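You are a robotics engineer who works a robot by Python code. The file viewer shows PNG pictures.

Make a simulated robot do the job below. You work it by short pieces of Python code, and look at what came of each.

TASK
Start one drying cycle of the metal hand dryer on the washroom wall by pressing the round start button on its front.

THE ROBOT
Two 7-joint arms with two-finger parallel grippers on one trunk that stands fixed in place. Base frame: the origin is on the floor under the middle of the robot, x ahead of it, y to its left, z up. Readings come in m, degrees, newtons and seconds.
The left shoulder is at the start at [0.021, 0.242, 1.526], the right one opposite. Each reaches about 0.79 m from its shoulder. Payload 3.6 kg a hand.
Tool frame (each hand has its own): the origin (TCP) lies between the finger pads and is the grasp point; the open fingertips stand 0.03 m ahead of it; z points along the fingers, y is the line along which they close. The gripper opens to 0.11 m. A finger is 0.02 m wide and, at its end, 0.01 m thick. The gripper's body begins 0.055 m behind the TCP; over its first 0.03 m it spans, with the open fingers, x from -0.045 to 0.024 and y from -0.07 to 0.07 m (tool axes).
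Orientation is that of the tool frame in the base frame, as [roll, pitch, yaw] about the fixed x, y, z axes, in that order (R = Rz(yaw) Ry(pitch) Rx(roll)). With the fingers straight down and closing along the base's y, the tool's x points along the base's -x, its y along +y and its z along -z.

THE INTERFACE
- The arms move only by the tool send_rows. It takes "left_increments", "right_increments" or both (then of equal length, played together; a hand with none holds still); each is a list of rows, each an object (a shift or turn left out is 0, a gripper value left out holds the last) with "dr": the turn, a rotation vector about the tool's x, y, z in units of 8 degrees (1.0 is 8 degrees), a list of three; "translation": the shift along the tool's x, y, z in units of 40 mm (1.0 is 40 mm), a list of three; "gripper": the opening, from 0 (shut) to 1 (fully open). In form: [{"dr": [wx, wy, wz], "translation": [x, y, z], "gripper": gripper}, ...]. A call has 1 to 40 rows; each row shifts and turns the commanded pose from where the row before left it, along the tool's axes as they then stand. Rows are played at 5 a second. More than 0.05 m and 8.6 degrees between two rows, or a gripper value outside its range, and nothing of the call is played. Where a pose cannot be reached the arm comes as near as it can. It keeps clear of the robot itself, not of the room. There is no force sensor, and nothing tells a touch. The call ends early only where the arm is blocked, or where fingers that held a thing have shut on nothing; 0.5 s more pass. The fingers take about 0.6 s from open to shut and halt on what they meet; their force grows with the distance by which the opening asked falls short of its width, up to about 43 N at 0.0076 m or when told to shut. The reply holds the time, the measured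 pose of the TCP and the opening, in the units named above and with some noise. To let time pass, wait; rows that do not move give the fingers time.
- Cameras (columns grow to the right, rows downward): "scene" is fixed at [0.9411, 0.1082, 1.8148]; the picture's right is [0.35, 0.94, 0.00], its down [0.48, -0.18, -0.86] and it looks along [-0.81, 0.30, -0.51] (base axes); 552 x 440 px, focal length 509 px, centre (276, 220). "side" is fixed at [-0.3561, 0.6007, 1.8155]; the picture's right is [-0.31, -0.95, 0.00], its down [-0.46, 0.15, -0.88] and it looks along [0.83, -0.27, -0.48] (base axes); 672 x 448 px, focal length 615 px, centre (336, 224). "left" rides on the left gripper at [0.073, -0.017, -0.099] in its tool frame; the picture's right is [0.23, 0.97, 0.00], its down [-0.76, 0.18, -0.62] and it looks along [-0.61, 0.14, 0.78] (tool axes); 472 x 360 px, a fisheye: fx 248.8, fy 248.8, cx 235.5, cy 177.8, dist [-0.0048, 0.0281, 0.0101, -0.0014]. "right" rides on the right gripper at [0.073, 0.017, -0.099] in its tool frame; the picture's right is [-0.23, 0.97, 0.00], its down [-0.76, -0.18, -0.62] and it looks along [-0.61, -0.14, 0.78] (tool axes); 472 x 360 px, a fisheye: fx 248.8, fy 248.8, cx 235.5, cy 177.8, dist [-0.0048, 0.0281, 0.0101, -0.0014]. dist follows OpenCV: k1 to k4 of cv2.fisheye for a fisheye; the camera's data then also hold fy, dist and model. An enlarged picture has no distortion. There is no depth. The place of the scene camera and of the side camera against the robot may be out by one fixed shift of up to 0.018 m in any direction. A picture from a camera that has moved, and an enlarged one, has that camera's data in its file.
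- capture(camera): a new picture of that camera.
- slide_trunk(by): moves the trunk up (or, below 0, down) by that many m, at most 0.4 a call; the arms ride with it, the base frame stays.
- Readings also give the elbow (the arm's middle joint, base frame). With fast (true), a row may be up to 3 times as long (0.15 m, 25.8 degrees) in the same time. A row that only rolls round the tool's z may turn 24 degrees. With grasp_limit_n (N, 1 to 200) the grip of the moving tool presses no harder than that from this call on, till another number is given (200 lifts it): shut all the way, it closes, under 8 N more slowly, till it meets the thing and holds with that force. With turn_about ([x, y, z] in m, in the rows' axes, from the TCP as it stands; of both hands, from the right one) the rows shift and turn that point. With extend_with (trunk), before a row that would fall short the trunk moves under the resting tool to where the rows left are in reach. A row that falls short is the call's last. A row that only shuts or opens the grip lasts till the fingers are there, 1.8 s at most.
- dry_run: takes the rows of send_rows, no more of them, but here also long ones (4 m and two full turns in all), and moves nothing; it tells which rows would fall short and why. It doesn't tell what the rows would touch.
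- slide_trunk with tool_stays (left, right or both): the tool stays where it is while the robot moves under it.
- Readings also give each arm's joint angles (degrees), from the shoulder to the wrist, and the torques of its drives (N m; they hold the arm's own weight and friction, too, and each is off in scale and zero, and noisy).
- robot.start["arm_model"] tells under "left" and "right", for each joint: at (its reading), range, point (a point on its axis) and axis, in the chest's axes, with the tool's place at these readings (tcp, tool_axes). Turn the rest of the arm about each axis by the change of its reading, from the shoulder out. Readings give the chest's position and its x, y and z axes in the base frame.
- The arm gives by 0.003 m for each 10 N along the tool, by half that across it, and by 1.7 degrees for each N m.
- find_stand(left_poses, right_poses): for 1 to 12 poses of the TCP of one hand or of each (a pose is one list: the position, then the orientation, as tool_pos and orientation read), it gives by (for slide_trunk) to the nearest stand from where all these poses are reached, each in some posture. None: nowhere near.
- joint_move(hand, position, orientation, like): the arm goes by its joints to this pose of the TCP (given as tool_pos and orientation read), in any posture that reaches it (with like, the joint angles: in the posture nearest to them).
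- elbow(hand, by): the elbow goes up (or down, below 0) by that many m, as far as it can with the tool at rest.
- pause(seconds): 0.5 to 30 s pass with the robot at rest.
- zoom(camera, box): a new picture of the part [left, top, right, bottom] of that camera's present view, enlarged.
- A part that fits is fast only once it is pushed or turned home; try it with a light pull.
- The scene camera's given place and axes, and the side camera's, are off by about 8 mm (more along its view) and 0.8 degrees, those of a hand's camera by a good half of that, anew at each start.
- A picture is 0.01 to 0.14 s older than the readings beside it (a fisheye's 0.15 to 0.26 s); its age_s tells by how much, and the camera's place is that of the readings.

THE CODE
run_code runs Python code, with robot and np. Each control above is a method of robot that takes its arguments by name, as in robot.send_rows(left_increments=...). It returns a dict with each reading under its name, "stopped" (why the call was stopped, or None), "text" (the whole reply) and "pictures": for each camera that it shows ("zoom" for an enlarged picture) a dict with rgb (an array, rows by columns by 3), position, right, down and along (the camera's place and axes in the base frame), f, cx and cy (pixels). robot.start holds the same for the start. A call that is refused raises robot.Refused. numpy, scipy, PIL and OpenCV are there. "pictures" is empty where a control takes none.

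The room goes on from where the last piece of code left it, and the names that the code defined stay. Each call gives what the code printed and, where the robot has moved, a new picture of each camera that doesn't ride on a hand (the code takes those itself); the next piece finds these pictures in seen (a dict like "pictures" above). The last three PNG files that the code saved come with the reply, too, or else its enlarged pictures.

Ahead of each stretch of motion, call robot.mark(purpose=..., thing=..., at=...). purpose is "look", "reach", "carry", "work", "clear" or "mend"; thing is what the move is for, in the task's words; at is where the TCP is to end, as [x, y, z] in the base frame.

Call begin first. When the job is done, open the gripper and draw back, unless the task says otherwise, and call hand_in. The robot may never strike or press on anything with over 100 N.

Request:
begin()

```text
The code runs in /workdir/runs/start0.
t: 0.0
left_tool_pos: [0.1342, 0.5798, 1.4589]
left_orientation: [179.9, -0.1, -180.0]
left_gripper_width: 0.1101
left_joint angles: [102.9, 15.5, 71.6, 113.8, 30.7, 121.8, 5.4]
left_joint torques: [6.17, -0.59, -6.61, -1.48, -0.06, -0.13, -0.07]
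left_elbow: [0.3051, 0.3521, 1.6013]
right_tool_pos: [0.3484, 0.0284, 1.4869]
right_orientation: [179.9, -0.1, 180.0]
right_gripper_width: 0.11
right_joint angles: [117.1, 8.4, -92.3, 95.0, -98.1, 108.7, -128.8]
right_joint torques: [11.77, 2.04, 6.45, -2.4, 0.01, 0.14, 0.01]
right_elbow: [0.3025, -0.2584, 1.6683]
trunk travel left (down, up): [-0.639, 0.124]
chest position: [0.0015, 0.0006, 1.5261]
chest axes: [[1.0, -0.0002, -0.004], [0.0002, 1.0, -0.0002], [0.004, 0.0002, 1.0]]
at 0 s; pictures: scene, side
```

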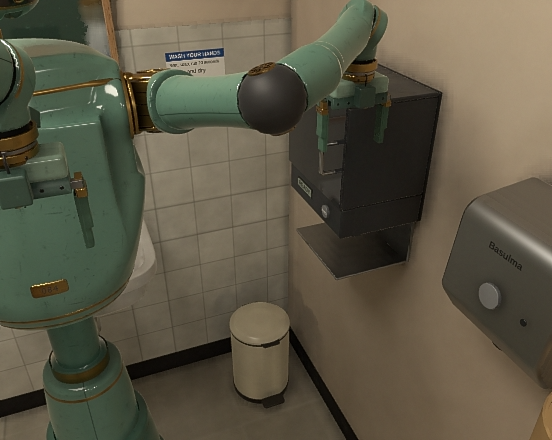

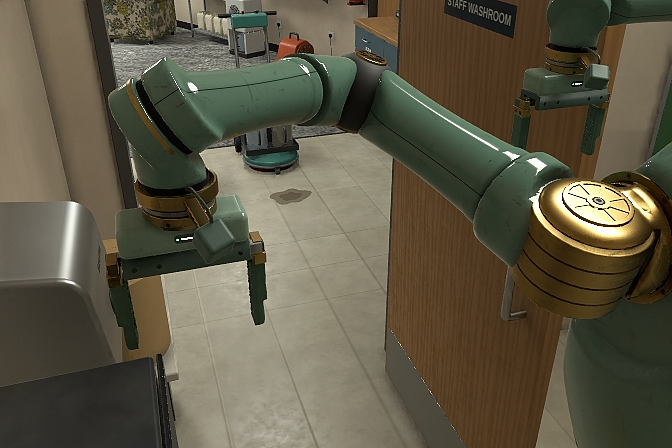

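```python
import pprint
from PIL import Image
s=robot.start
for k,v in s.items():
    if k not in('pictures','text'): print(k); pprint.pprint(v)
for c,p in s['pictures'].items():
    print(c,{k:v for k,v in p.items() if k!='rgb'})
z1=robot.zoom(camera='scene',box=[392,160,552,400])
z2=robot.zoom(camera='side',box=[0,180,220,400])
l=robot.capture(camera='left')
Image.fromarray(z1['pictures']['zoom']['rgb']).save('a.png')
Image.fromarray(z2['pictures']['zoom']['rgb']).save('b.png')
Image.fromarray(l['pictures']['left']['rgb']).save('c.png')
for r in (z1,z2,l):
    for c,p in r['pictures'].items():
        print(c,p['rgb'].shape,{k:v for k,v in p.items() if k!='rgb'})
```

```text
stopped
None
t
0.0
left_tool_pos
[0.1342, 0.5798, 1.4589]
left_orientation
[179.9, -0.1, -180.0]
left_gripper_width
0.1101
left_joint angles
[102.9, 15.5, 71.6, 113.8, 30.7, 121.8, 5.4]
left_joint torques
[6.17, -0.59, -6.61, -1.48, -0.06, -0.13, -0.07]
left_elbow
[0.3051, 0.3521, 1.6013]
right_tool_pos
[0.3484, 0.0284, 1.4869]
right_orientation
[179.9, -0.1, 180.0]
right_gripper_width
0.11
right_joint angles
[117.1, 8.4, -92.3, 95.0, -98.1, 108.7, -128.8]
right_joint torques
[11.77, 2.04, 6.45, -2.4, 0.01, 0.14, 0.01]
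right_elbow
[0.3025, -0.2584, 1.6683]
trunk travel left (down, up)
[-0.639, 0.124]
chest position
[0.0015, 0.0006, 1.5261]
chest axes
[[1.0, -0.0002, -0.004], [0.0002, 1.0, -0.0002], [0.004, 0.0002, 1.0]]
arm_model
{'left': {'at': [102.91, 15.54, 71.58, 113.84, 30.66, 121.81, 5.4],
          'axis': [[0.0, -1.0, -0.0002],
                   [-0.2238, -0.0002, 0.9746],
                   [-0.939, -0.2679, -0.2156],
                   [-0.1298, -0.3046, 0.9436],
                   [0.6708, -0.7278, -0.1426],
                   [-0.0836, -0.8622, 0.4996],
                   [-0.004, -0.0003, 1.0]],
          'point': [[0.0195, 0.1734, 0.0003],
                    [0.0195, 0.2414, 0.0003],
                    [0.1074, 0.2665, 0.0205],
                    [0.3032, 0.3516, 0.0749],
                    [0.2626, 0.4366, 0.0968],
                    [0.1313, 0.5792, 0.1247],
                    [0.1315, 0.5792, 0.0697]],
          'range': [[-66.0, 170.0],
                    [-23.0, 147.0],
                    [-147.0, 147.0],
                    [2.0, 144.0],
                    [-164.0, 164.0],
                    [-164.0, 164.0],
                    [-172.0, 172.0]],
          'slides': [False, False, False, False, False, False, False],
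          'tcp': [0.132, 0.5792, -0.0653],
          'tool_axes': [[-1.0, 0.0001, -0.004],
                        [0.0001, 1.0, 0.0003],
                        [0.004, 0.0003, -1.0]]},
 'right': {'at': [117.11, 8.37, -92.28, 94.99, -98.13, 108.71, -128.81],
           'axis': [[0.0, -1.0, -0.0002],
                    [0.4561, 0.0002, -0.89],
                    [0.8805, -0.1456, 0.4512],
                    [-0.4505, 0.0391, 0.8919],
                    [0.0704, 0.9975, -0.0082],
                    [-0.6725, 0.5448, -0.5009],
                    [0.0022, 0.0013, -1.0]],
           'point': [[0.0195, -0.174, 0.0002],
                     [0.0195, -0.242, 0.0002],
                     [0.1019, -0.2556, 0.0424],
                     [0.2985, -0.2586, 0.1419],
                     [0.3309, -0.1684, 0.1543],
                     [0.3447, 0.0269, 0.1527],
                     [0.3448, 0.027, 0.0977]],
           'range': [[-66.0, 170.0],
                     [-23.0, 147.0],
                     [-147.0, 147.0],
                     [2.0, 144.0],
                     [-164.0, 164.0],
                     [-164.0, 164.0],
                     [-172.0, 172.0]],
           'slides': [False, False, False, False, False, False, False],
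           'tcp': [0.3451, 0.0272, -0.0373],
           'tool_axes': [[-1.0, 0.0022, -0.0022],
                         [0.0022, 1.0, 0.0013],
                         [0.0022, 0.0013, -1.0]]}}
scene {'position': array([0.9411, 0.1082, 1.8148]), 'right': array([0.3481, 0.9375, 0.    ]), 'down': array([ 0.4774, -0.1772, -0.8606]), 'along': array([-0.8068,  0.2996, -0.5092]), 'f': 509.0, 'cx': 276.0, 'cy': 220.0, 'age_s': 0.119}
right {'position': array([0.2777, 0.0441, 1.5864]), 'right': array([2.295e-01, 9.733e-01, 3.000e-04]), 'down': array([ 0.7628, -0.1801,  0.6211]), 'along': array([ 0.6046, -0.1423, -0.7838]), 'f': 248.8, 'cx': 235.5, 'cy': 177.8, 'fy': 248.8, 'dist': array([-0.0048,  0.0281,  0.0101, -0.0014]), 'model': 'fisheye', 'age_s': 0.217}
left {'position': array([0.0614, 0.5618, 1.5577]), 'right': array([-2.266e-01,  9.740e-01, -2.000e-04]), 'down': array([0.7613, 0.1773, 0.6236]), 'along': array([ 0.6075,  0.1411, -0.7817]), 'f': 248.8, 'cx': 235.5, 'cy': 177.8, 'fy': 248.8, 'dist': array([-0.0048,  0.0281,  0.0101, -0.0014]), 'model': 'fisheye', 'age_s': 0.229}
side {'position': array([-0.3561,  0.6007,  1.8155]), 'right': array([-0.3124, -0.95  ,  0.    ]), 'down': array([-0.4591,  0.151 , -0.8755]), 'along': array([ 0.8317, -0.2735, -0.4833]), 'f': 615.4, 'cx': 336.0, 'cy': 224.0, 'age_s': 0.118}
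zoom (440, 552, 3) {'position': array([0.9411, 0.1082, 1.8148]), 'right': array([0.3481, 0.9375, 0.    ]), 'down': array([ 0.4774, -0.1772, -0.8606]), 'along': array([-0.8068,  0.2996, -0.5092]), 'f': 933.1, 'cx': 46.0, 'cy': 110.0, 'age_s': 0.119}
zoom (448, 672, 3) {'position': array([-0.3561,  0.6007,  1.8155]), 'right': array([-0.3124, -0.95  ,  0.    ]), 'down': array([-0.4591,  0.151 , -0.8755]), 'along': array([ 0.8317, -0.2735, -0.4833]), 'f': 1253.2, 'cx': 684.2, 'cy': 89.6, 'age_s': 0.118}
left (360, 472, 3) {'position': array([0.0614, 0.5618, 1.5577]), 'right': array([-2.266e-01,  9.740e-01, -2.000e-04]), 'down': array([0.7613, 0.1773, 0.6236]), 'along': array([ 0.6075,  0.1411, -0.7817]), 'f': 248.8, 'cx': 235.5, 'cy': 177.8, 'fy': 248.8, 'dist': array([-0.0048,  0.0281,  0.0101, -0.0014]), 'model': 'fisheye', 'age_s': 0.229}
at 0 s; pictures: a.png, b.png, c.png
```

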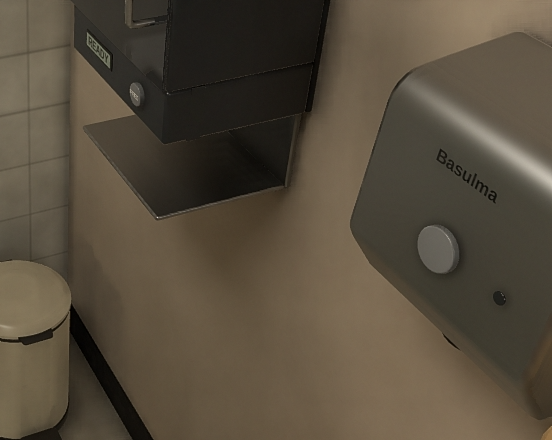

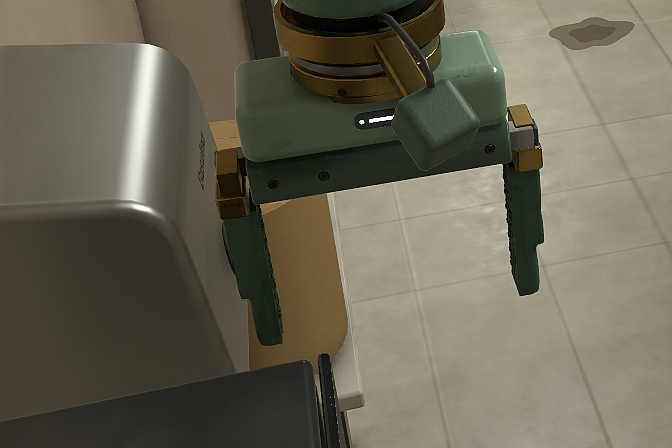

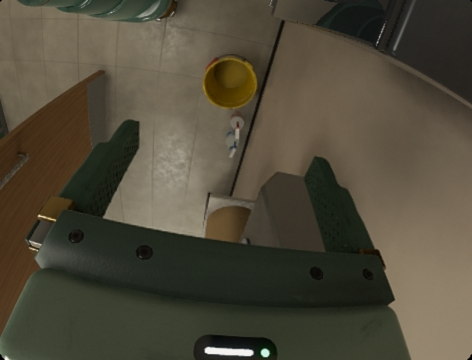

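```python
Z={}
def zm(name,cam,box):
    r=robot.zoom(camera=cam,box=box); p=r['pictures']['zoom']; Z[name]=p
    Image.fromarray(p['rgb']).save(name+'.png'); print(name,p['rgb'].shape,{k:v for k,v in p.items() if k!='rgb'})
    return p
zm('sc1','scene',[432,240,552,336])
zm('sd1','side',[70,240,190,320])
zm('l1','left',[205,165,325,257])
```

```text
sc1 (440, 552, 3) {'position': array([0.9411, 0.1082, 1.8148]), 'right': array([0.3481, 0.9375, 0.    ]), 'down': array([ 0.4774, -0.1772, -0.8606]), 'along': array([-0.8068,  0.2996, -0.5092]), 'f': 2332.8, 'cx': -713.0, 'cy': -91.7, 'age_s': 0.119}
sd1 (448, 672, 3) {'position': array([-0.3561,  0.6007,  1.8155]), 'right': array([-0.3124, -0.95  ,  0.    ]), 'down': array([-0.4591,  0.151 , -0.8755]), 'along': array([ 0.8317, -0.2735, -0.4833]), 'f': 3446.4, 'cx': 1489.6, 'cy': -89.6, 'age_s': 0.118}
l1 (472, 472, 3) {'position': array([0.0614, 0.5618, 1.5577]), 'right': array([-2.266e-01,  9.740e-01, -2.000e-04]), 'down': array([0.7613, 0.1773, 0.6236]), 'along': array([ 0.6075,  0.1411, -0.7817]), 'f': 911.6, 'cx': 116.2, 'cy': 102.9, 'age_s': 0.229}
at 0 s; pictures: sc1.png, sd1.png, l1.png
```

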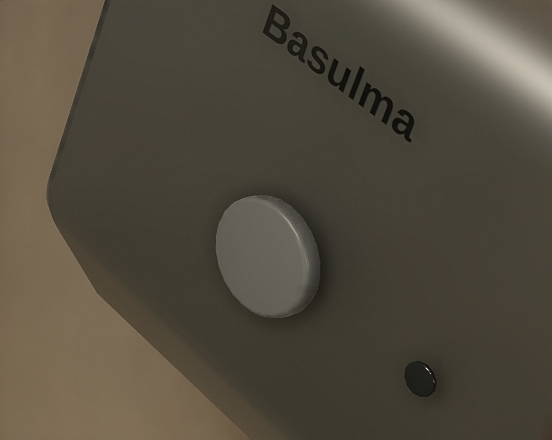

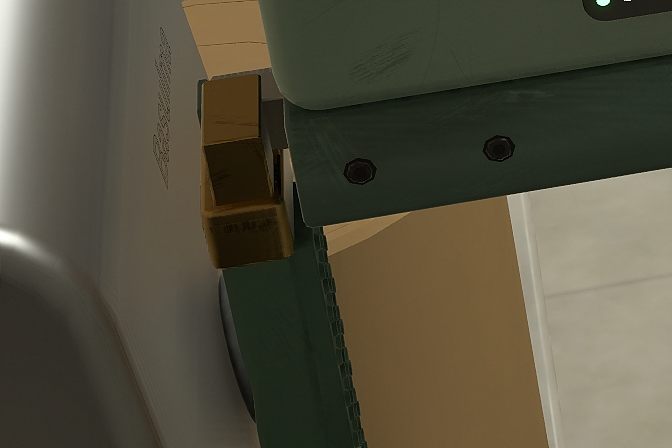

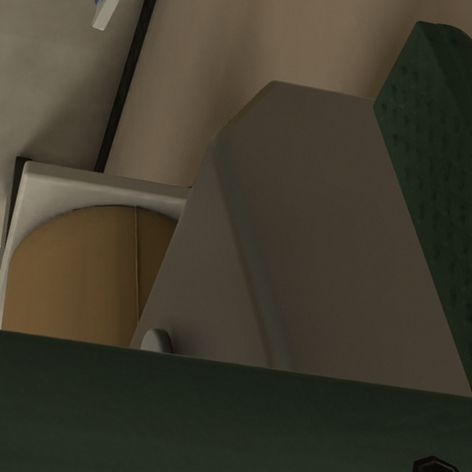

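```python
def ray(p,u,v):
    d=p['right']*(u-p['cx'])/p['f']+p['down']*(v-p['cy'])/p['f']+p['along']
    return np.array(p['position']),d/np.linalg.norm(d)
def tri(*rs):
    A=np.zeros((3,3));b=np.zeros(3)
    for o,d in rs:
        M=np.eye(3)-np.outer(d,d);A+=M;b+=M@o
    x=np.linalg.solve(A,b)
    return x.round(4),[round(float(np.linalg.norm(np.cross(x-o,d))),4) for o,d in rs]
def proj(p,X):
    d=np.array(X)-p['position'];z=d@p['along']
    return np.array([p['cx']+p['f']*(d@p['right'])/z,p['cy']+p['f']*(d@p['down'])/z])
print('logo',tri(ray(Z['sc1'],340,73),ray(Z['sd1'],164,108)))
print('logo B bottom',tri(ray(Z['sc1'],262,36),ray(Z['sd1'],167,190)))
print('logo a bottom',tri(ray(Z['sc1'],414,142),ray(Z['sd1'],172,58)))
print('button',tri(ray(Z['sc1'],274,256),ray(Z['sd1'],240,345)))
print('button w/ left',tri(ray(Z['sc1'],268,257),ray(Z['l1'],155,368)))
print('corner',tri(ray(Z['sc1'],98,293),ray(Z['l1'],273,81)))
print('corner2',tri(ray(Z['sc1'],47,203),ray(Z['l1'],214,134)))
sc=robot.start['pictures']['scene']
def hit(r,ax,val):
    o,d=r;return (o+d*(val-o[ax])/d[ax]).round(4)
print('wall base',hit(ray(sc,292,343),2,0),hit(ray(sc,346,439),2,0))
zm('sc2','scene',[400,165,552,400])
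r=robot.capture(camera='right');Image.fromarray(r['pictures']['right']['rgb']).save('r.png')
zm('sd2','side',[0,180,230,448])
```

```text
logo (array([0.442 , 0.6859, 1.3538]), [0.0021, 0.0021])
logo B bottom (array([0.4081, 0.6843, 1.3493]), [0.0038, 0.0038])
logo a bottom (array([0.4777, 0.6859, 1.3483]), [0.0013, 0.0013])
button (array([0.4439, 0.6788, 1.277 ]), [0.0041, 0.0041])
button w/ left (array([0.4443, 0.6711, 1.277 ]), [0.0001, 0.0001])
corner (array([0.3324, 0.7096, 1.1625]), [0.0031, 0.0031])
corner2 (array([0.3309, 0.6718, 1.2197]), [0.0019, 0.0019])
wall base [-0.7809  0.8326  0.    ] [-0.2011  0.8351  0.    ]
sc2 (440, 552, 3) {'position': array([0.9411, 0.1082, 1.8148]), 'right': array([0.3481, 0.9375, 0.    ]), 'down': array([ 0.4774, -0.1772, -0.8606]), 'along': array([-0.8068,  0.2996, -0.5092]), 'f': 953.0, 'cx': 35.2, 'cy': 103.0, 'age_s': 0.119}
sd2 (448, 672, 3) {'position': array([-0.3561,  0.6007,  1.8155]), 'right': array([-0.3124, -0.95  ,  0.    ]), 'down': array([-0.4591,  0.151 , -0.8755]), 'along': array([ 0.8317, -0.2735, -0.4833]), 'f': 1028.8, 'cx': 561.7, 'cy': 73.6, 'age_s': 0.118}
at 0 s; pictures: sc2.png, r.png, sd2.png
```

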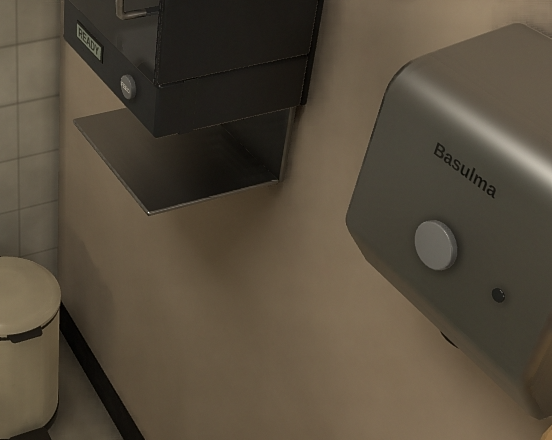

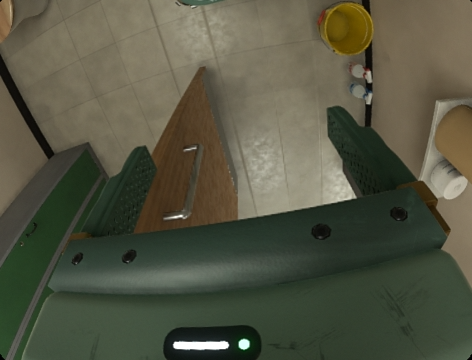

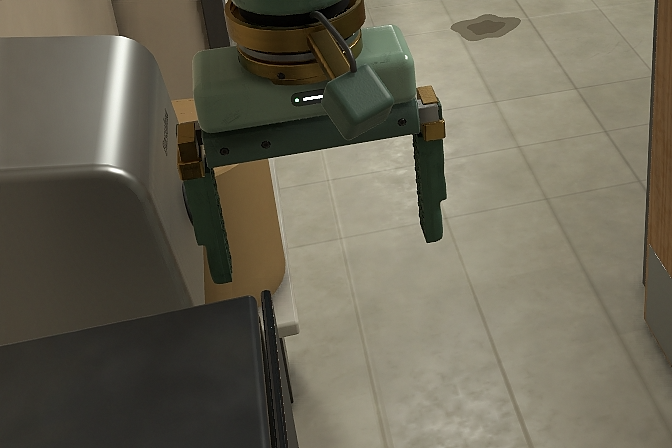

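```python
from scipy.spatial.transform import Rotation as Rot, Slerp
def Rof(o): return Rot.from_euler('xyz',o,degrees=True)
def rows_from(poses,grips=None):
    rows=[]
    for i in range(1,len(poses)):
        p0,R0=poses[i-1];p1,R1=poses[i]
        r={'translation':(R0.inv().apply(p1-p0)/0.04).tolist(),'dr':(np.degrees((R0.inv()*R1).as_rotvec())/8).tolist()}
        if grips is not None: r['gripper']=float(grips[i])
        rows.append(r)
    return rows
def ease(t): return t*t*(3-2*t)
def path(p0,R0,p1,R1,n,bulge=(0,0,0)):
    sl=Slerp([0,1],Rot.concatenate([R0,R1]))
    out=[]
    for i in range(n+1):
        s=ease(i/n)
        out.append((np.array(p0)*(1-s)+np.array(p1)*s+np.array(bulge)*4*s*(1-s),sl(s)))
    return out
print('dispenser wall corner',hit(ray(sc,442,93),1,0.835),hit(ray(sc,420,221),1,0.835))
sd=robot.start['pictures']['side']
c=hit(ray(sc,442,93),1,0.835)
print('disp front',hit(ray(sd,160,356),2,c[2]))
# front tilt
for uv in [(386,92),(347,218)]:
    print('left edge',hit(ray(Z['sc2'],*uv),0,0.332))
for uv in [(215,243),(250,196),(305,275),(272,317),(261,257)]:
    print('btn',hit(ray(Z['sc1'],*uv),1,0.668))
p0=np.array(robot.start['left_tool_pos']);R0=Rof(robot.start['left_orientation'])
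RA=Rot.from_matrix(np.array([[-1,0,0],[0,0,1],[0,1,0]]).T)
for roll in (0,45,90,-45):
    R1=RA*Rot.from_euler('z',roll,degrees=True)
    P=path(p0,R0,[0.444,0.56,1.277],R1,20,(0,-0.03,0))
    P+= [(np.array([0.444,y,1.277]),R1) for y in (0.59,0.62,0.65)]
    d=robot.dry_run(left_increments=rows_from(P))
    print(roll,R1.as_matrix()[:,0].round(2),d['text'])
```

```text
dispenser wall corner [0.0321 0.835  1.4853] [0.0303 0.835  1.157 ]
disp front [0.0486 0.6157 1.4853]
left edge [0.332  0.684  1.3703]
left edge [0.332 0.669 1.227]
btn [0.4222 0.668  1.2675]
btn [0.4323 0.668  1.2966]
btn [0.4643 0.668  1.2849]
btn [0.4556 0.668  1.2587]
btn [0.444  0.668  1.2775]
0 [-1.  0.  0.] every row is in reach
45 [-0.71  0.    0.71] every row is in reach
90 [-0.  0.  1.] every row is in reach
-45 [-0.71  0.   -0.71] every row is in reach
at 0 s; pictures: scene, side
```

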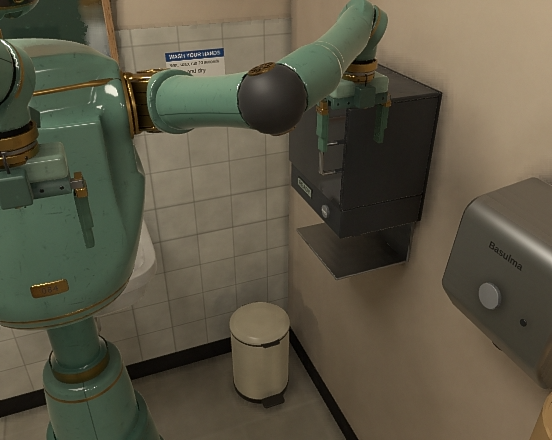

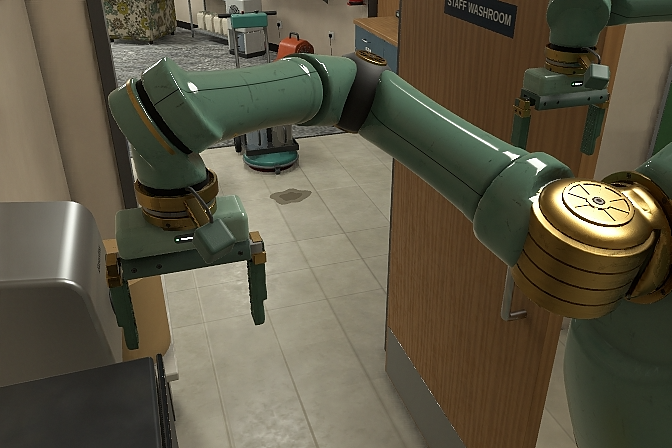

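```python
M=robot.start['arm_model']['left']
C=np.array(robot.start['chest position']);CA=np.array(robot.start['chest axes']).T
def fk(q):
    R=np.eye(3);t=np.zeros(3);pts=[];axs=[]
    for i in range(7):
        a=np.array(M['axis'][i]);a/=np.linalg.norm(a);p=np.array(M['point'][i])
        pts.append(C+CA@(R@p+t));axs.append(CA@R@a)
        Ri=Rot.from_rotvec(a*np.radians(q[i]-M['at'][i])).as_matrix()
        t=R@(p-Ri@p)+t;R=R@Ri
    return C+CA@(R@np.array(M['tcp'])+t),CA@R@np.array(M['tool_axes']).T,np.array(pts),np.array(axs)
def jac(q):
    p,R,pts,axs=fk(q)
    return np.vstack([np.cross(axs,p-pts).T,axs.T])
def track(q,P):
    q=np.array(q,float);Q=[]
    for p,Rr in P:
        for _ in range(20):
            pp,RR,_,_=fk(q)
            e=np.r_[p-pp,(Rr*Rot.from_matrix(RR).inv()).as_rotvec()]
            J=jac(q);q=q+np.degrees(J.T@np.linalg.solve(J@J.T+1e-5*np.eye(6),e))
        Q.append(q.copy())
    return np.array(Q)
tilt=Rot.from_euler('x',-6,degrees=True)
for roll in (-45,0,45,90):
    R1=tilt*RA*Rot.from_euler('z',roll,degrees=True)
    P=path(p0,R0,[0.444,0.57,1.287],R1,16,(0,-0.03,0))
    Q=track(robot.start['left_joint angles'],P)
    print(roll,'travel',np.abs(np.diff(Q,axis=0)).sum(0).round(0))
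    for i in (4,8,12,16): print('   ',Q[i].round(0),fk(Q[i])[2][3].round(3))
```

```text
-45 travel [ 89.  37.  56.  73.  86.  47. 175.]
    [ 89.   5.  70. 125.  48. 125.  13.] [0.329 0.298 1.527]
    [ 39.  -6.  47. 132.  87. 125.  71.] [0.231 0.232 1.294]
    [ 19.   3.  22. 105.  90.  93. 151.] [0.147 0.27  1.241]
    [ 24.   9.  15.  80.  76.  90. 180.] [0.171 0.297 1.257]
0 travel [ 83.  42.  57.  64.  65.  33. 130.]
    [ 87.   4.  69. 124.  47. 122.  11.] [0.331 0.29  1.519]
    [ 43.  -9.  47. 127.  78. 118.  53.] [0.247 0.216 1.311]
    [ 22.   3.  23. 101.  84.  96. 112.] [0.161 0.267 1.247]
    [ 24.   9.  14.  80.  76.  91. 135.] [0.171 0.3   1.257]
45 travel [78. 44. 53. 56. 50. 36. 86.]
    [ 86.   3.  69. 122.  45. 119.   9.] [0.331 0.285 1.515]
    [ 48. -11.  49. 121.  70. 111.  37.] [0.262 0.201 1.33 ]
    [26. -2. 27. 98. 77. 93. 75.] [0.181 0.245 1.257]
    [25.  6. 19. 80. 74. 86. 91.] [0.176 0.283 1.257]
90 travel [75. 43. 44. 46. 38. 46. 44.]
    [ 86.   2.  70. 119.  42. 117.   7.] [0.332 0.282 1.516]
    [ 53. -14.  53. 114.  60. 105.  22.] [0.277 0.19  1.353]
    [32. -8. 35. 93. 68. 86. 41.] [0.205 0.215 1.274]
    [28. -1. 28. 80. 69. 76. 49.] [0.189 0.252 1.262]
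at 0 s; pictures: none, as the robot has not moved
```

```python
R1=tilt*RA*Rot.from_euler('z',90,degrees=True)
dirv=R1.apply([0,0,1])
B=np.array([0.444,0.668,1.277])
pre=B-0.09*dirv
n=21
P=path(p0,R0,pre,R1,n,(0,-0.03,0))
g=[max(0,1-i/12) for i in range(n+1)]
rows=rows_from(P,g)
print(max(np.linalg.norm(r['dr'])*8 for r in rows),max(np.linalg.norm(r['translation'])*.04 for r in rows))
d=robot.dry_run(left_increments=rows);print(d['text'])
if 'every row is in reach' in d['text']:
    robot.mark(purpose='reach',thing='round start button of the hand dryer',at=pre.tolist())
    r=robot.send_rows(left_increments=rows);print(r['text'])
    rpre=r
    l=robot.capture(camera='left');Image.fromarray(l['pictures']['left']['rgb']).save('l.png')
    zm('sc3','scene',[412,230,552,342])
    zm('sd3','side',[70,240,220,340])
```

```text
8.314228656840518 0.025308443290463126
every row is in reach
t: 4.7
left_tool_pos: [0.4438, 0.5774, 1.2875]
left_orientation: [-178.9, -83.8, 88.9]
left_gripper_width: 0.0
left_joint angles: [28.0, 0.3, 28.1, 80.3, 70.3, 75.9, 48.8]
left_joint torques: [9.0, 5.12, -1.48, 5.11, -1.01, -0.5, -0.11]
left_elbow: [0.188, 0.2556, 1.2612]
right_tool_pos: [0.3486, 0.0283, 1.4869]
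right_orientation: [-180.0, -0.1, 180.0]
right_gripper_width: 0.11
right_joint angles: [117.1, 8.3, -92.3, 94.9, -98.1, 108.7, -128.9]
right_joint torques: [11.76, 1.59, 6.19, -2.42, -0.02, 0.15, 0.02]
right_elbow: [0.2997, -0.2564, 1.666]
left joints allow a turn about the tool's z of: [310.0, -120.0]
trunk travel left (down, up): [-0.639, 0.124]
chest position: [0.0015, 0.0004, 1.526]
chest axes: [[1.0, 0.0, -0.0039], [0.0, 1.0, -0.0001], [0.0039, 0.0001, 1.0]]
sc3 (440, 552, 3) {'position': array([0.9411, 0.1082, 1.8148]), 'right': array([0.3481, 0.9375, 0.    ]), 'down': array([ 0.4774, -0.1772, -0.8606]), 'along': array([-0.8068,  0.2996, -0.5092]), 'f': 1999.5, 'cx': -532.3, 'cy': -39.3, 'age_s': 0.089}
sd3 (448, 672, 3) {'position': array([-0.3561,  0.6007,  1.8155]), 'right': array([-0.3124, -0.95  ,  0.    ]), 'down': array([-0.4591,  0.151 , -0.8755]), 'along': array([ 0.8317, -0.2735, -0.4833]), 'f': 2757.1, 'cx': 1191.7, 'cy': -71.7, 'age_s': 0.088}
at 5 s; pictures: scene, side, l.png, sc3.png, sd3.png
```

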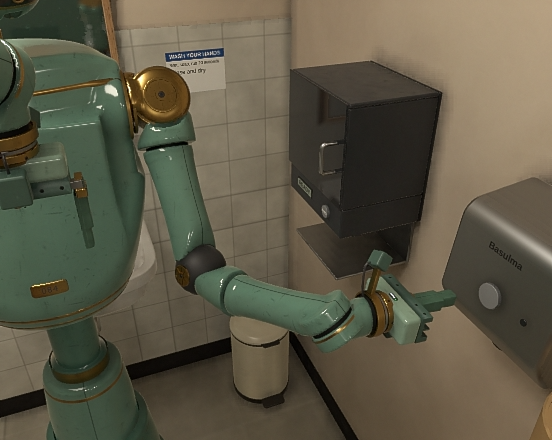

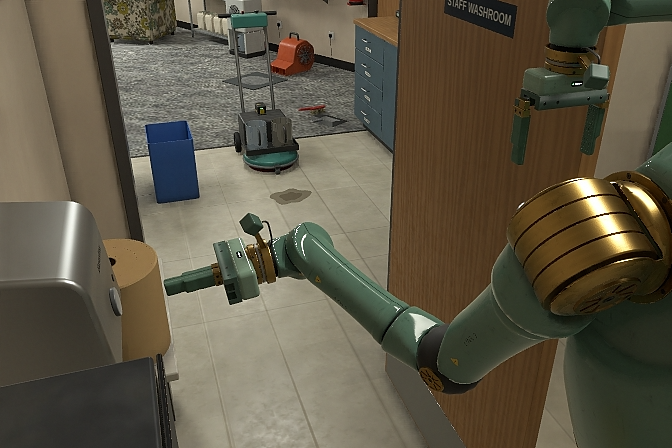

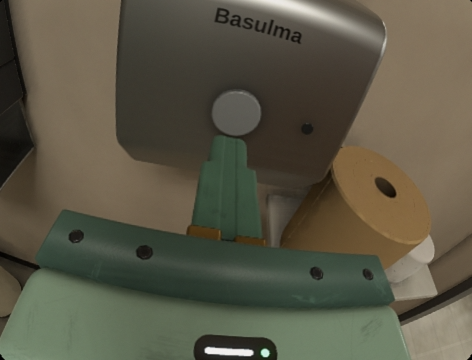

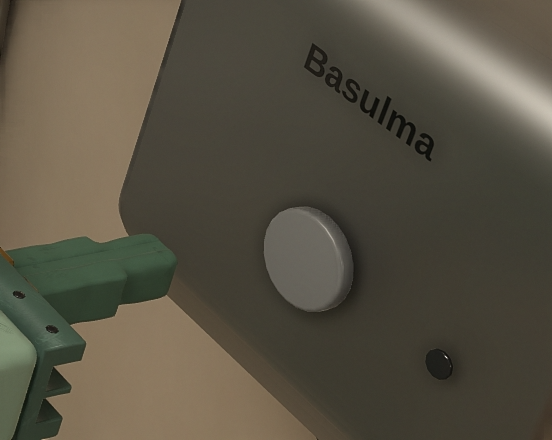

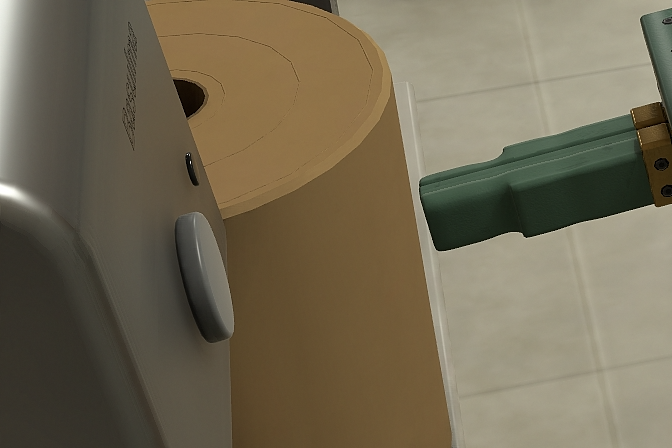

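```python
pc=np.array(rpre['left_tool_pos']);Rc=Rof(rpre['left_orientation'])
tip=pc+Rc.apply([0,0,0.03]);print('tip',tip,Rc.as_matrix().round(3))
print('proj tip',proj(Z['sc3'],tip),proj(Z['sd3'],tip))
tt=tri(ray(Z['sc3'],160,264),ray(Z['sd3'],427,214));print('tip tri',tt)
bb=tri(ray(Z['sc3'],303,260),ray(Z['sd3'],214,276));print('btn tri',bb,'corrected',bb[0]-tt[0]+tip)
zm('l2','left',[186,75,286,175])
print(proj(Z['l2'],tip),proj(Z['l2'],bb[0]-tt[0]+tip))
for sx in(-1,1):
  for sy in (-1,1): print(proj(Z['l2'],pc+Rc.apply([sx*.01,sy*.01,0.03])))
zm('sd4','side',[90,264,202,339])
zm('sc4','scene',[425,260,517,334])
```

```text
tip [0.44379663 0.60722459 1.28426062] [[ 0.002  1.    -0.   ]
 [ 0.108 -0.     0.994]
 [ 0.994 -0.002 -0.108]]
proj tip [185.58708532 279.1613572 ] [424.44711943 224.47017755]
tip tri (array([0.4371, 0.6028, 1.2901]), [0.0037, 0.0037])
btn tri (array([0.4431, 0.6728, 1.2768]), [0.0031, 0.0031]) corrected [0.44979663 0.67722459 1.27096062]
l2 (472, 472, 3) {'position': array([0.4285, 0.4868, 1.3703]), 'right': array([0.9743, 0.0248, 0.224 ]), 'down': array([ 0.1765, -0.7015, -0.6904]), 'along': array([ 0.14  ,  0.7122, -0.6879]), 'f': 1088.8, 'cx': 233.3, 'cy': 484.0, 'age_s': 0.232}
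[223.06457008 318.36875459] [250.24104031 161.78575363]
[137.19025781 365.33112747]
[276.1381619  392.57884834]
[164.30378919 236.20655474]
[314.54969716 268.33797662]
sd4 (448, 672, 3) {'position': array([-0.3561,  0.6007,  1.8155]), 'right': array([-0.3124, -0.95  ,  0.    ]), 'down': array([-0.4591,  0.151 , -0.8755]), 'along': array([ 0.8317, -0.2735, -0.4833]), 'f': 3676.2, 'cx': 1470.9, 'cy': -238.9, 'age_s': 0.088}
sc4 (440, 552, 3) {'position': array([0.9411, 0.1082, 1.8148]), 'right': array([0.3481, 0.9375, 0.    ]), 'down': array([ 0.4774, -0.1772, -0.8606]), 'along': array([-0.8068,  0.2996, -0.5092]), 'f': 3026.3, 'cx': -883.5, 'cy': -237.8, 'age_s': 0.089}
at 5 s; pictures: l2.png, sd4.png, sc4.png
```

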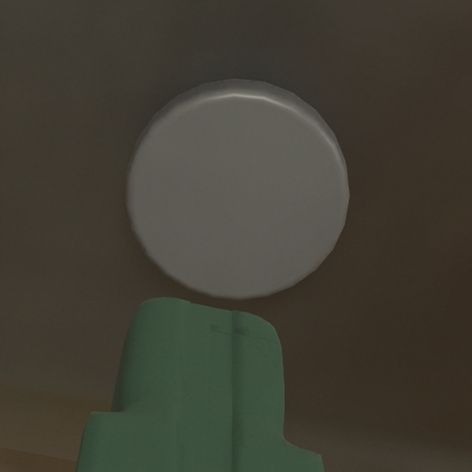

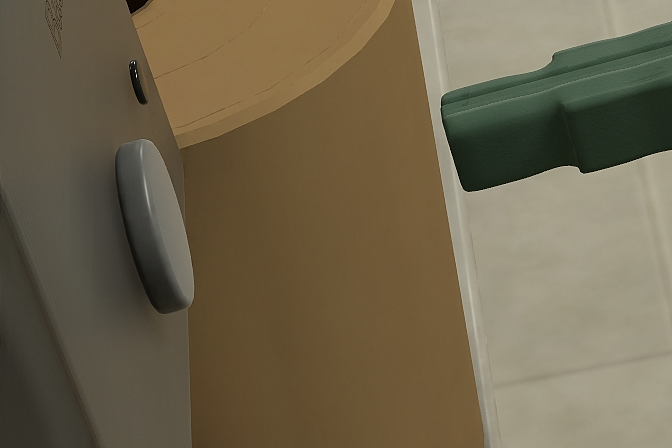

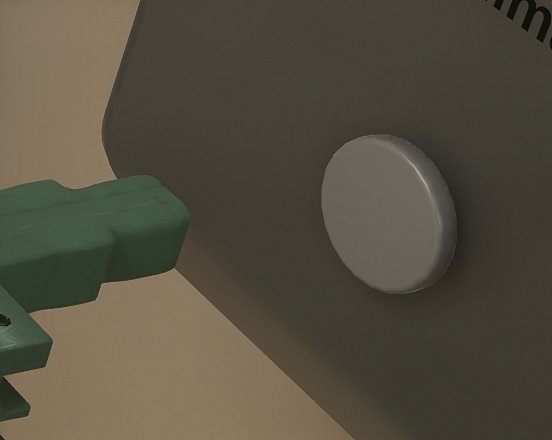

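```python
zs=[0,0.006,0.018,0.033,0.047,0.058,0.065,0.069,0.072,0.075,0.0775,0.079]
lat=np.array([-0.0055,0.006,0])
P=[(pc+Rc.apply(lat*min(1,z/0.058)+np.array([0,0,z])),Rc) for z in zs]
rows=rows_from(P)
robot.mark(purpose='work',thing='round start button of the hand dryer',at=P[-1][0].tolist())
r=robot.send_rows(left_increments=rows);print(r['text']);print('aim',P[-1][0])
rp=r
l=robot.capture(camera='left');Image.fromarray(l['pictures']['left']['rgb']).save('l.png')
zm('sc5','scene',[412,230,552,342])
zm('sd5','side',[90,264,202,339])
```

```text
t: 7.2
left_tool_pos: [0.4499, 0.6511, 1.2736]
left_orientation: [-178.9, -83.7, 88.9]
left_gripper_width: 0.0
left_joint angles: [31.7, 10.8, 29.8, 66.1, 75.9, 70.4, 56.9]
left_joint torques: [9.17, 10.56, 1.34, 5.99, -1.38, -0.57, -0.12]
left_elbow: [0.2016, 0.3162, 1.279]
right_tool_pos: [0.3478, 0.0255, 1.4875]
right_orientation: [179.9, -0.2, 180.0]
right_gripper_width: 0.11
right_joint angles: [117.1, 8.3, -92.3, 94.9, -98.1, 108.7, -128.9]
right_joint torques: [11.73, 1.51, 6.34, -3.06, 0.07, 0.14, 0.03]
right_elbow: [0.2997, -0.2564, 1.666]
left joints allow a turn about the tool's z of: [300.0, -110.0]
trunk travel left (down, up): [-0.639, 0.124]
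chest position: [0.0024, -0.0017, 1.5261]
chest axes: [[1.0, -0.0005, -0.0042], [0.0005, 1.0, 0.0012], [0.0042, -0.0012, 1.0]]
aim [0.44977971 0.65534354 1.27348935]
sc5 (440, 552, 3) {'position': array([0.9411, 0.1082, 1.8148]), 'right': array([0.3481, 0.9375, 0.    ]), 'down': array([ 0.4774, -0.1772, -0.8606]), 'along': array([-0.8068,  0.2996, -0.5092]), 'f': 1999.5, 'cx': -532.3, 'cy': -39.3, 'age_s': 0.107}
sd5 (448, 672, 3) {'position': array([-0.3561,  0.6007,  1.8155]), 'right': array([-0.3124, -0.95  ,  0.    ]), 'down': array([-0.4591,  0.151 , -0.8755]), 'along': array([ 0.8317, -0.2735, -0.4833]), 'f': 3676.2, 'cx': 1470.9, 'cy': -238.9, 'age_s': 0.107}
at 7 s; pictures: scene, side, l.png, sc5.png, sd5.png
```

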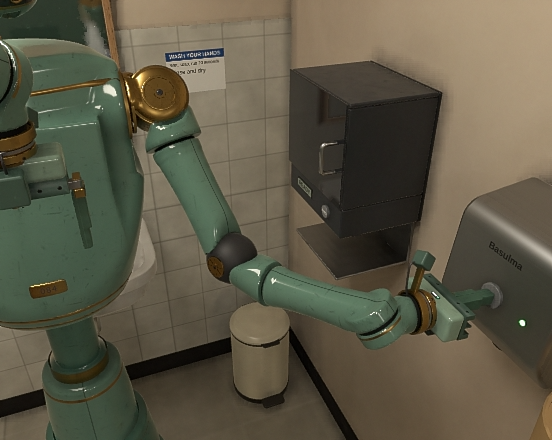

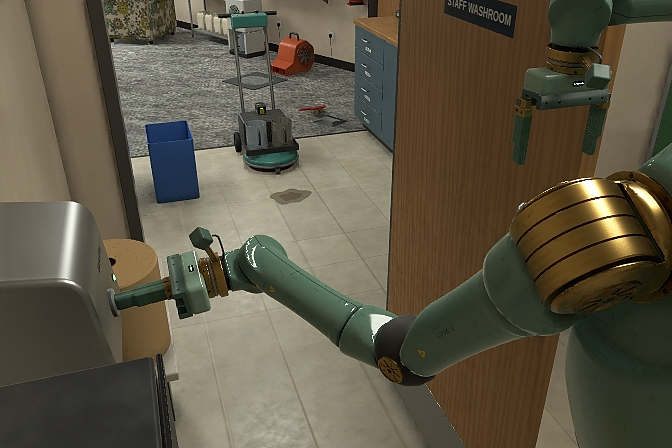

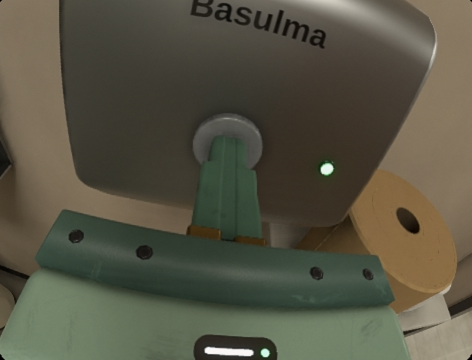

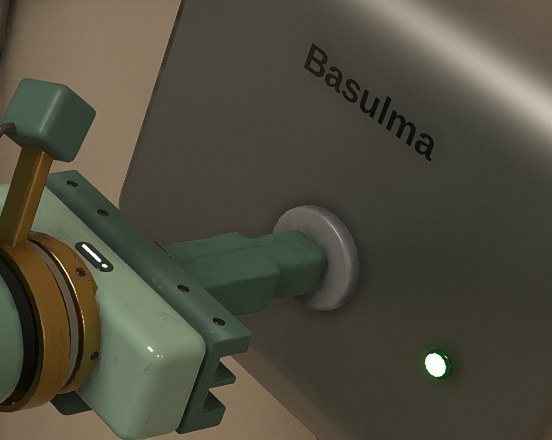

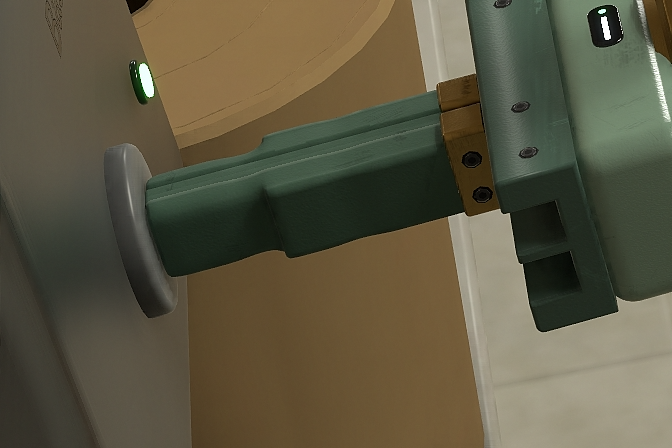

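```python
pe=P[-1][0]
zs=[0,0.008,0.024,0.046,0.070,0.093,0.111,0.122,0.125]
g=[0,0,0,0,0.25,0.5,0.8,1,1]
P2=[(pe-Rc.apply([0,0,z]),Rc) for z in zs]
robot.mark(purpose='clear',thing='round start button of the hand dryer',at=P2[-1][0].tolist())
r=robot.send_rows(left_increments=rows_from(P2,g));print(r['text'])
zm('sc6','scene',[412,230,552,342])
```

```text
t: 9.3
left_tool_pos: [0.4491, 0.5301, 1.2865]
left_orientation: [-180.0, -83.8, 89.9]
left_gripper_width: 0.1097
left_joint angles: [27.5, -5.2, 25.7, 82.4, 64.6, 79.5, 48.4]
left_joint torques: [8.55, 2.97, -2.04, 5.18, -1.14, -0.45, 0.0]
left_elbow: [0.188, 0.2279, 1.2619]
right_tool_pos: [0.3478, 0.0279, 1.4867]
right_orientation: [-180.0, -0.1, 180.0]
right_gripper_width: 0.11
right_joint angles: [117.1, 8.3, -92.3, 94.9, -98.1, 108.7, -128.9]
right_joint torques: [11.7, 2.25, 5.89, -2.29, -0.04, 0.1, 0.04]
right_elbow: [0.2997, -0.2564, 1.666]
left joints allow a turn about the tool's z of: [120.0, -130.0]
trunk travel left (down, up): [-0.639, 0.124]
chest position: [0.0008, 0.0003, 1.5252]
chest axes: [[1.0, 0.0, -0.0041], [0.0, 1.0, -0.0002], [0.0041, 0.0002, 1.0]]
sc6 (440, 552, 3) {'position': array([0.9411, 0.1082, 1.8148]), 'right': array([0.3481, 0.9375, 0.    ]), 'down': array([ 0.4774, -0.1772, -0.8606]), 'along': array([-0.8068,  0.2996, -0.5092]), 'f': 1999.5, 'cx': -532.3, 'cy': -39.3, 'age_s': 0.119}
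at 9 s; pictures: scene, side, sc6.png
```

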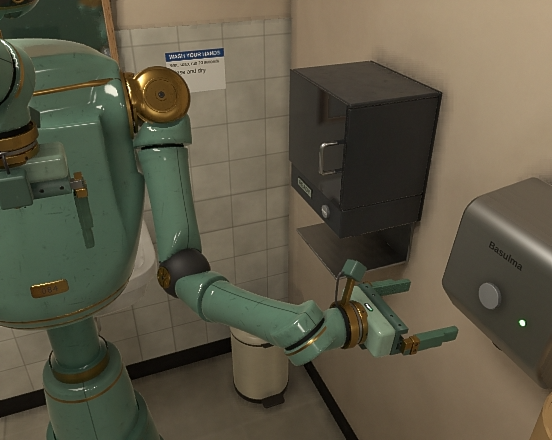

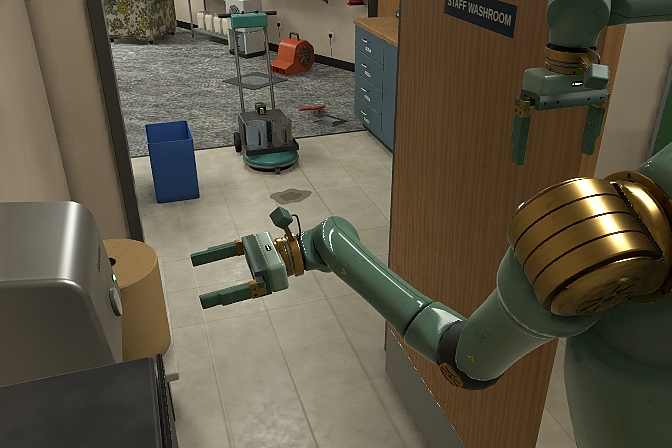

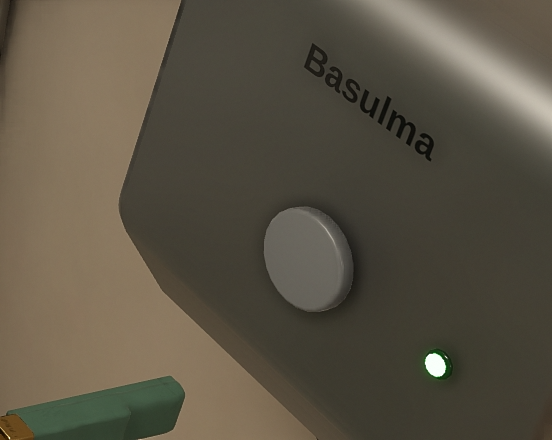

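Request:
hand_in()

```text
Handed in.
```

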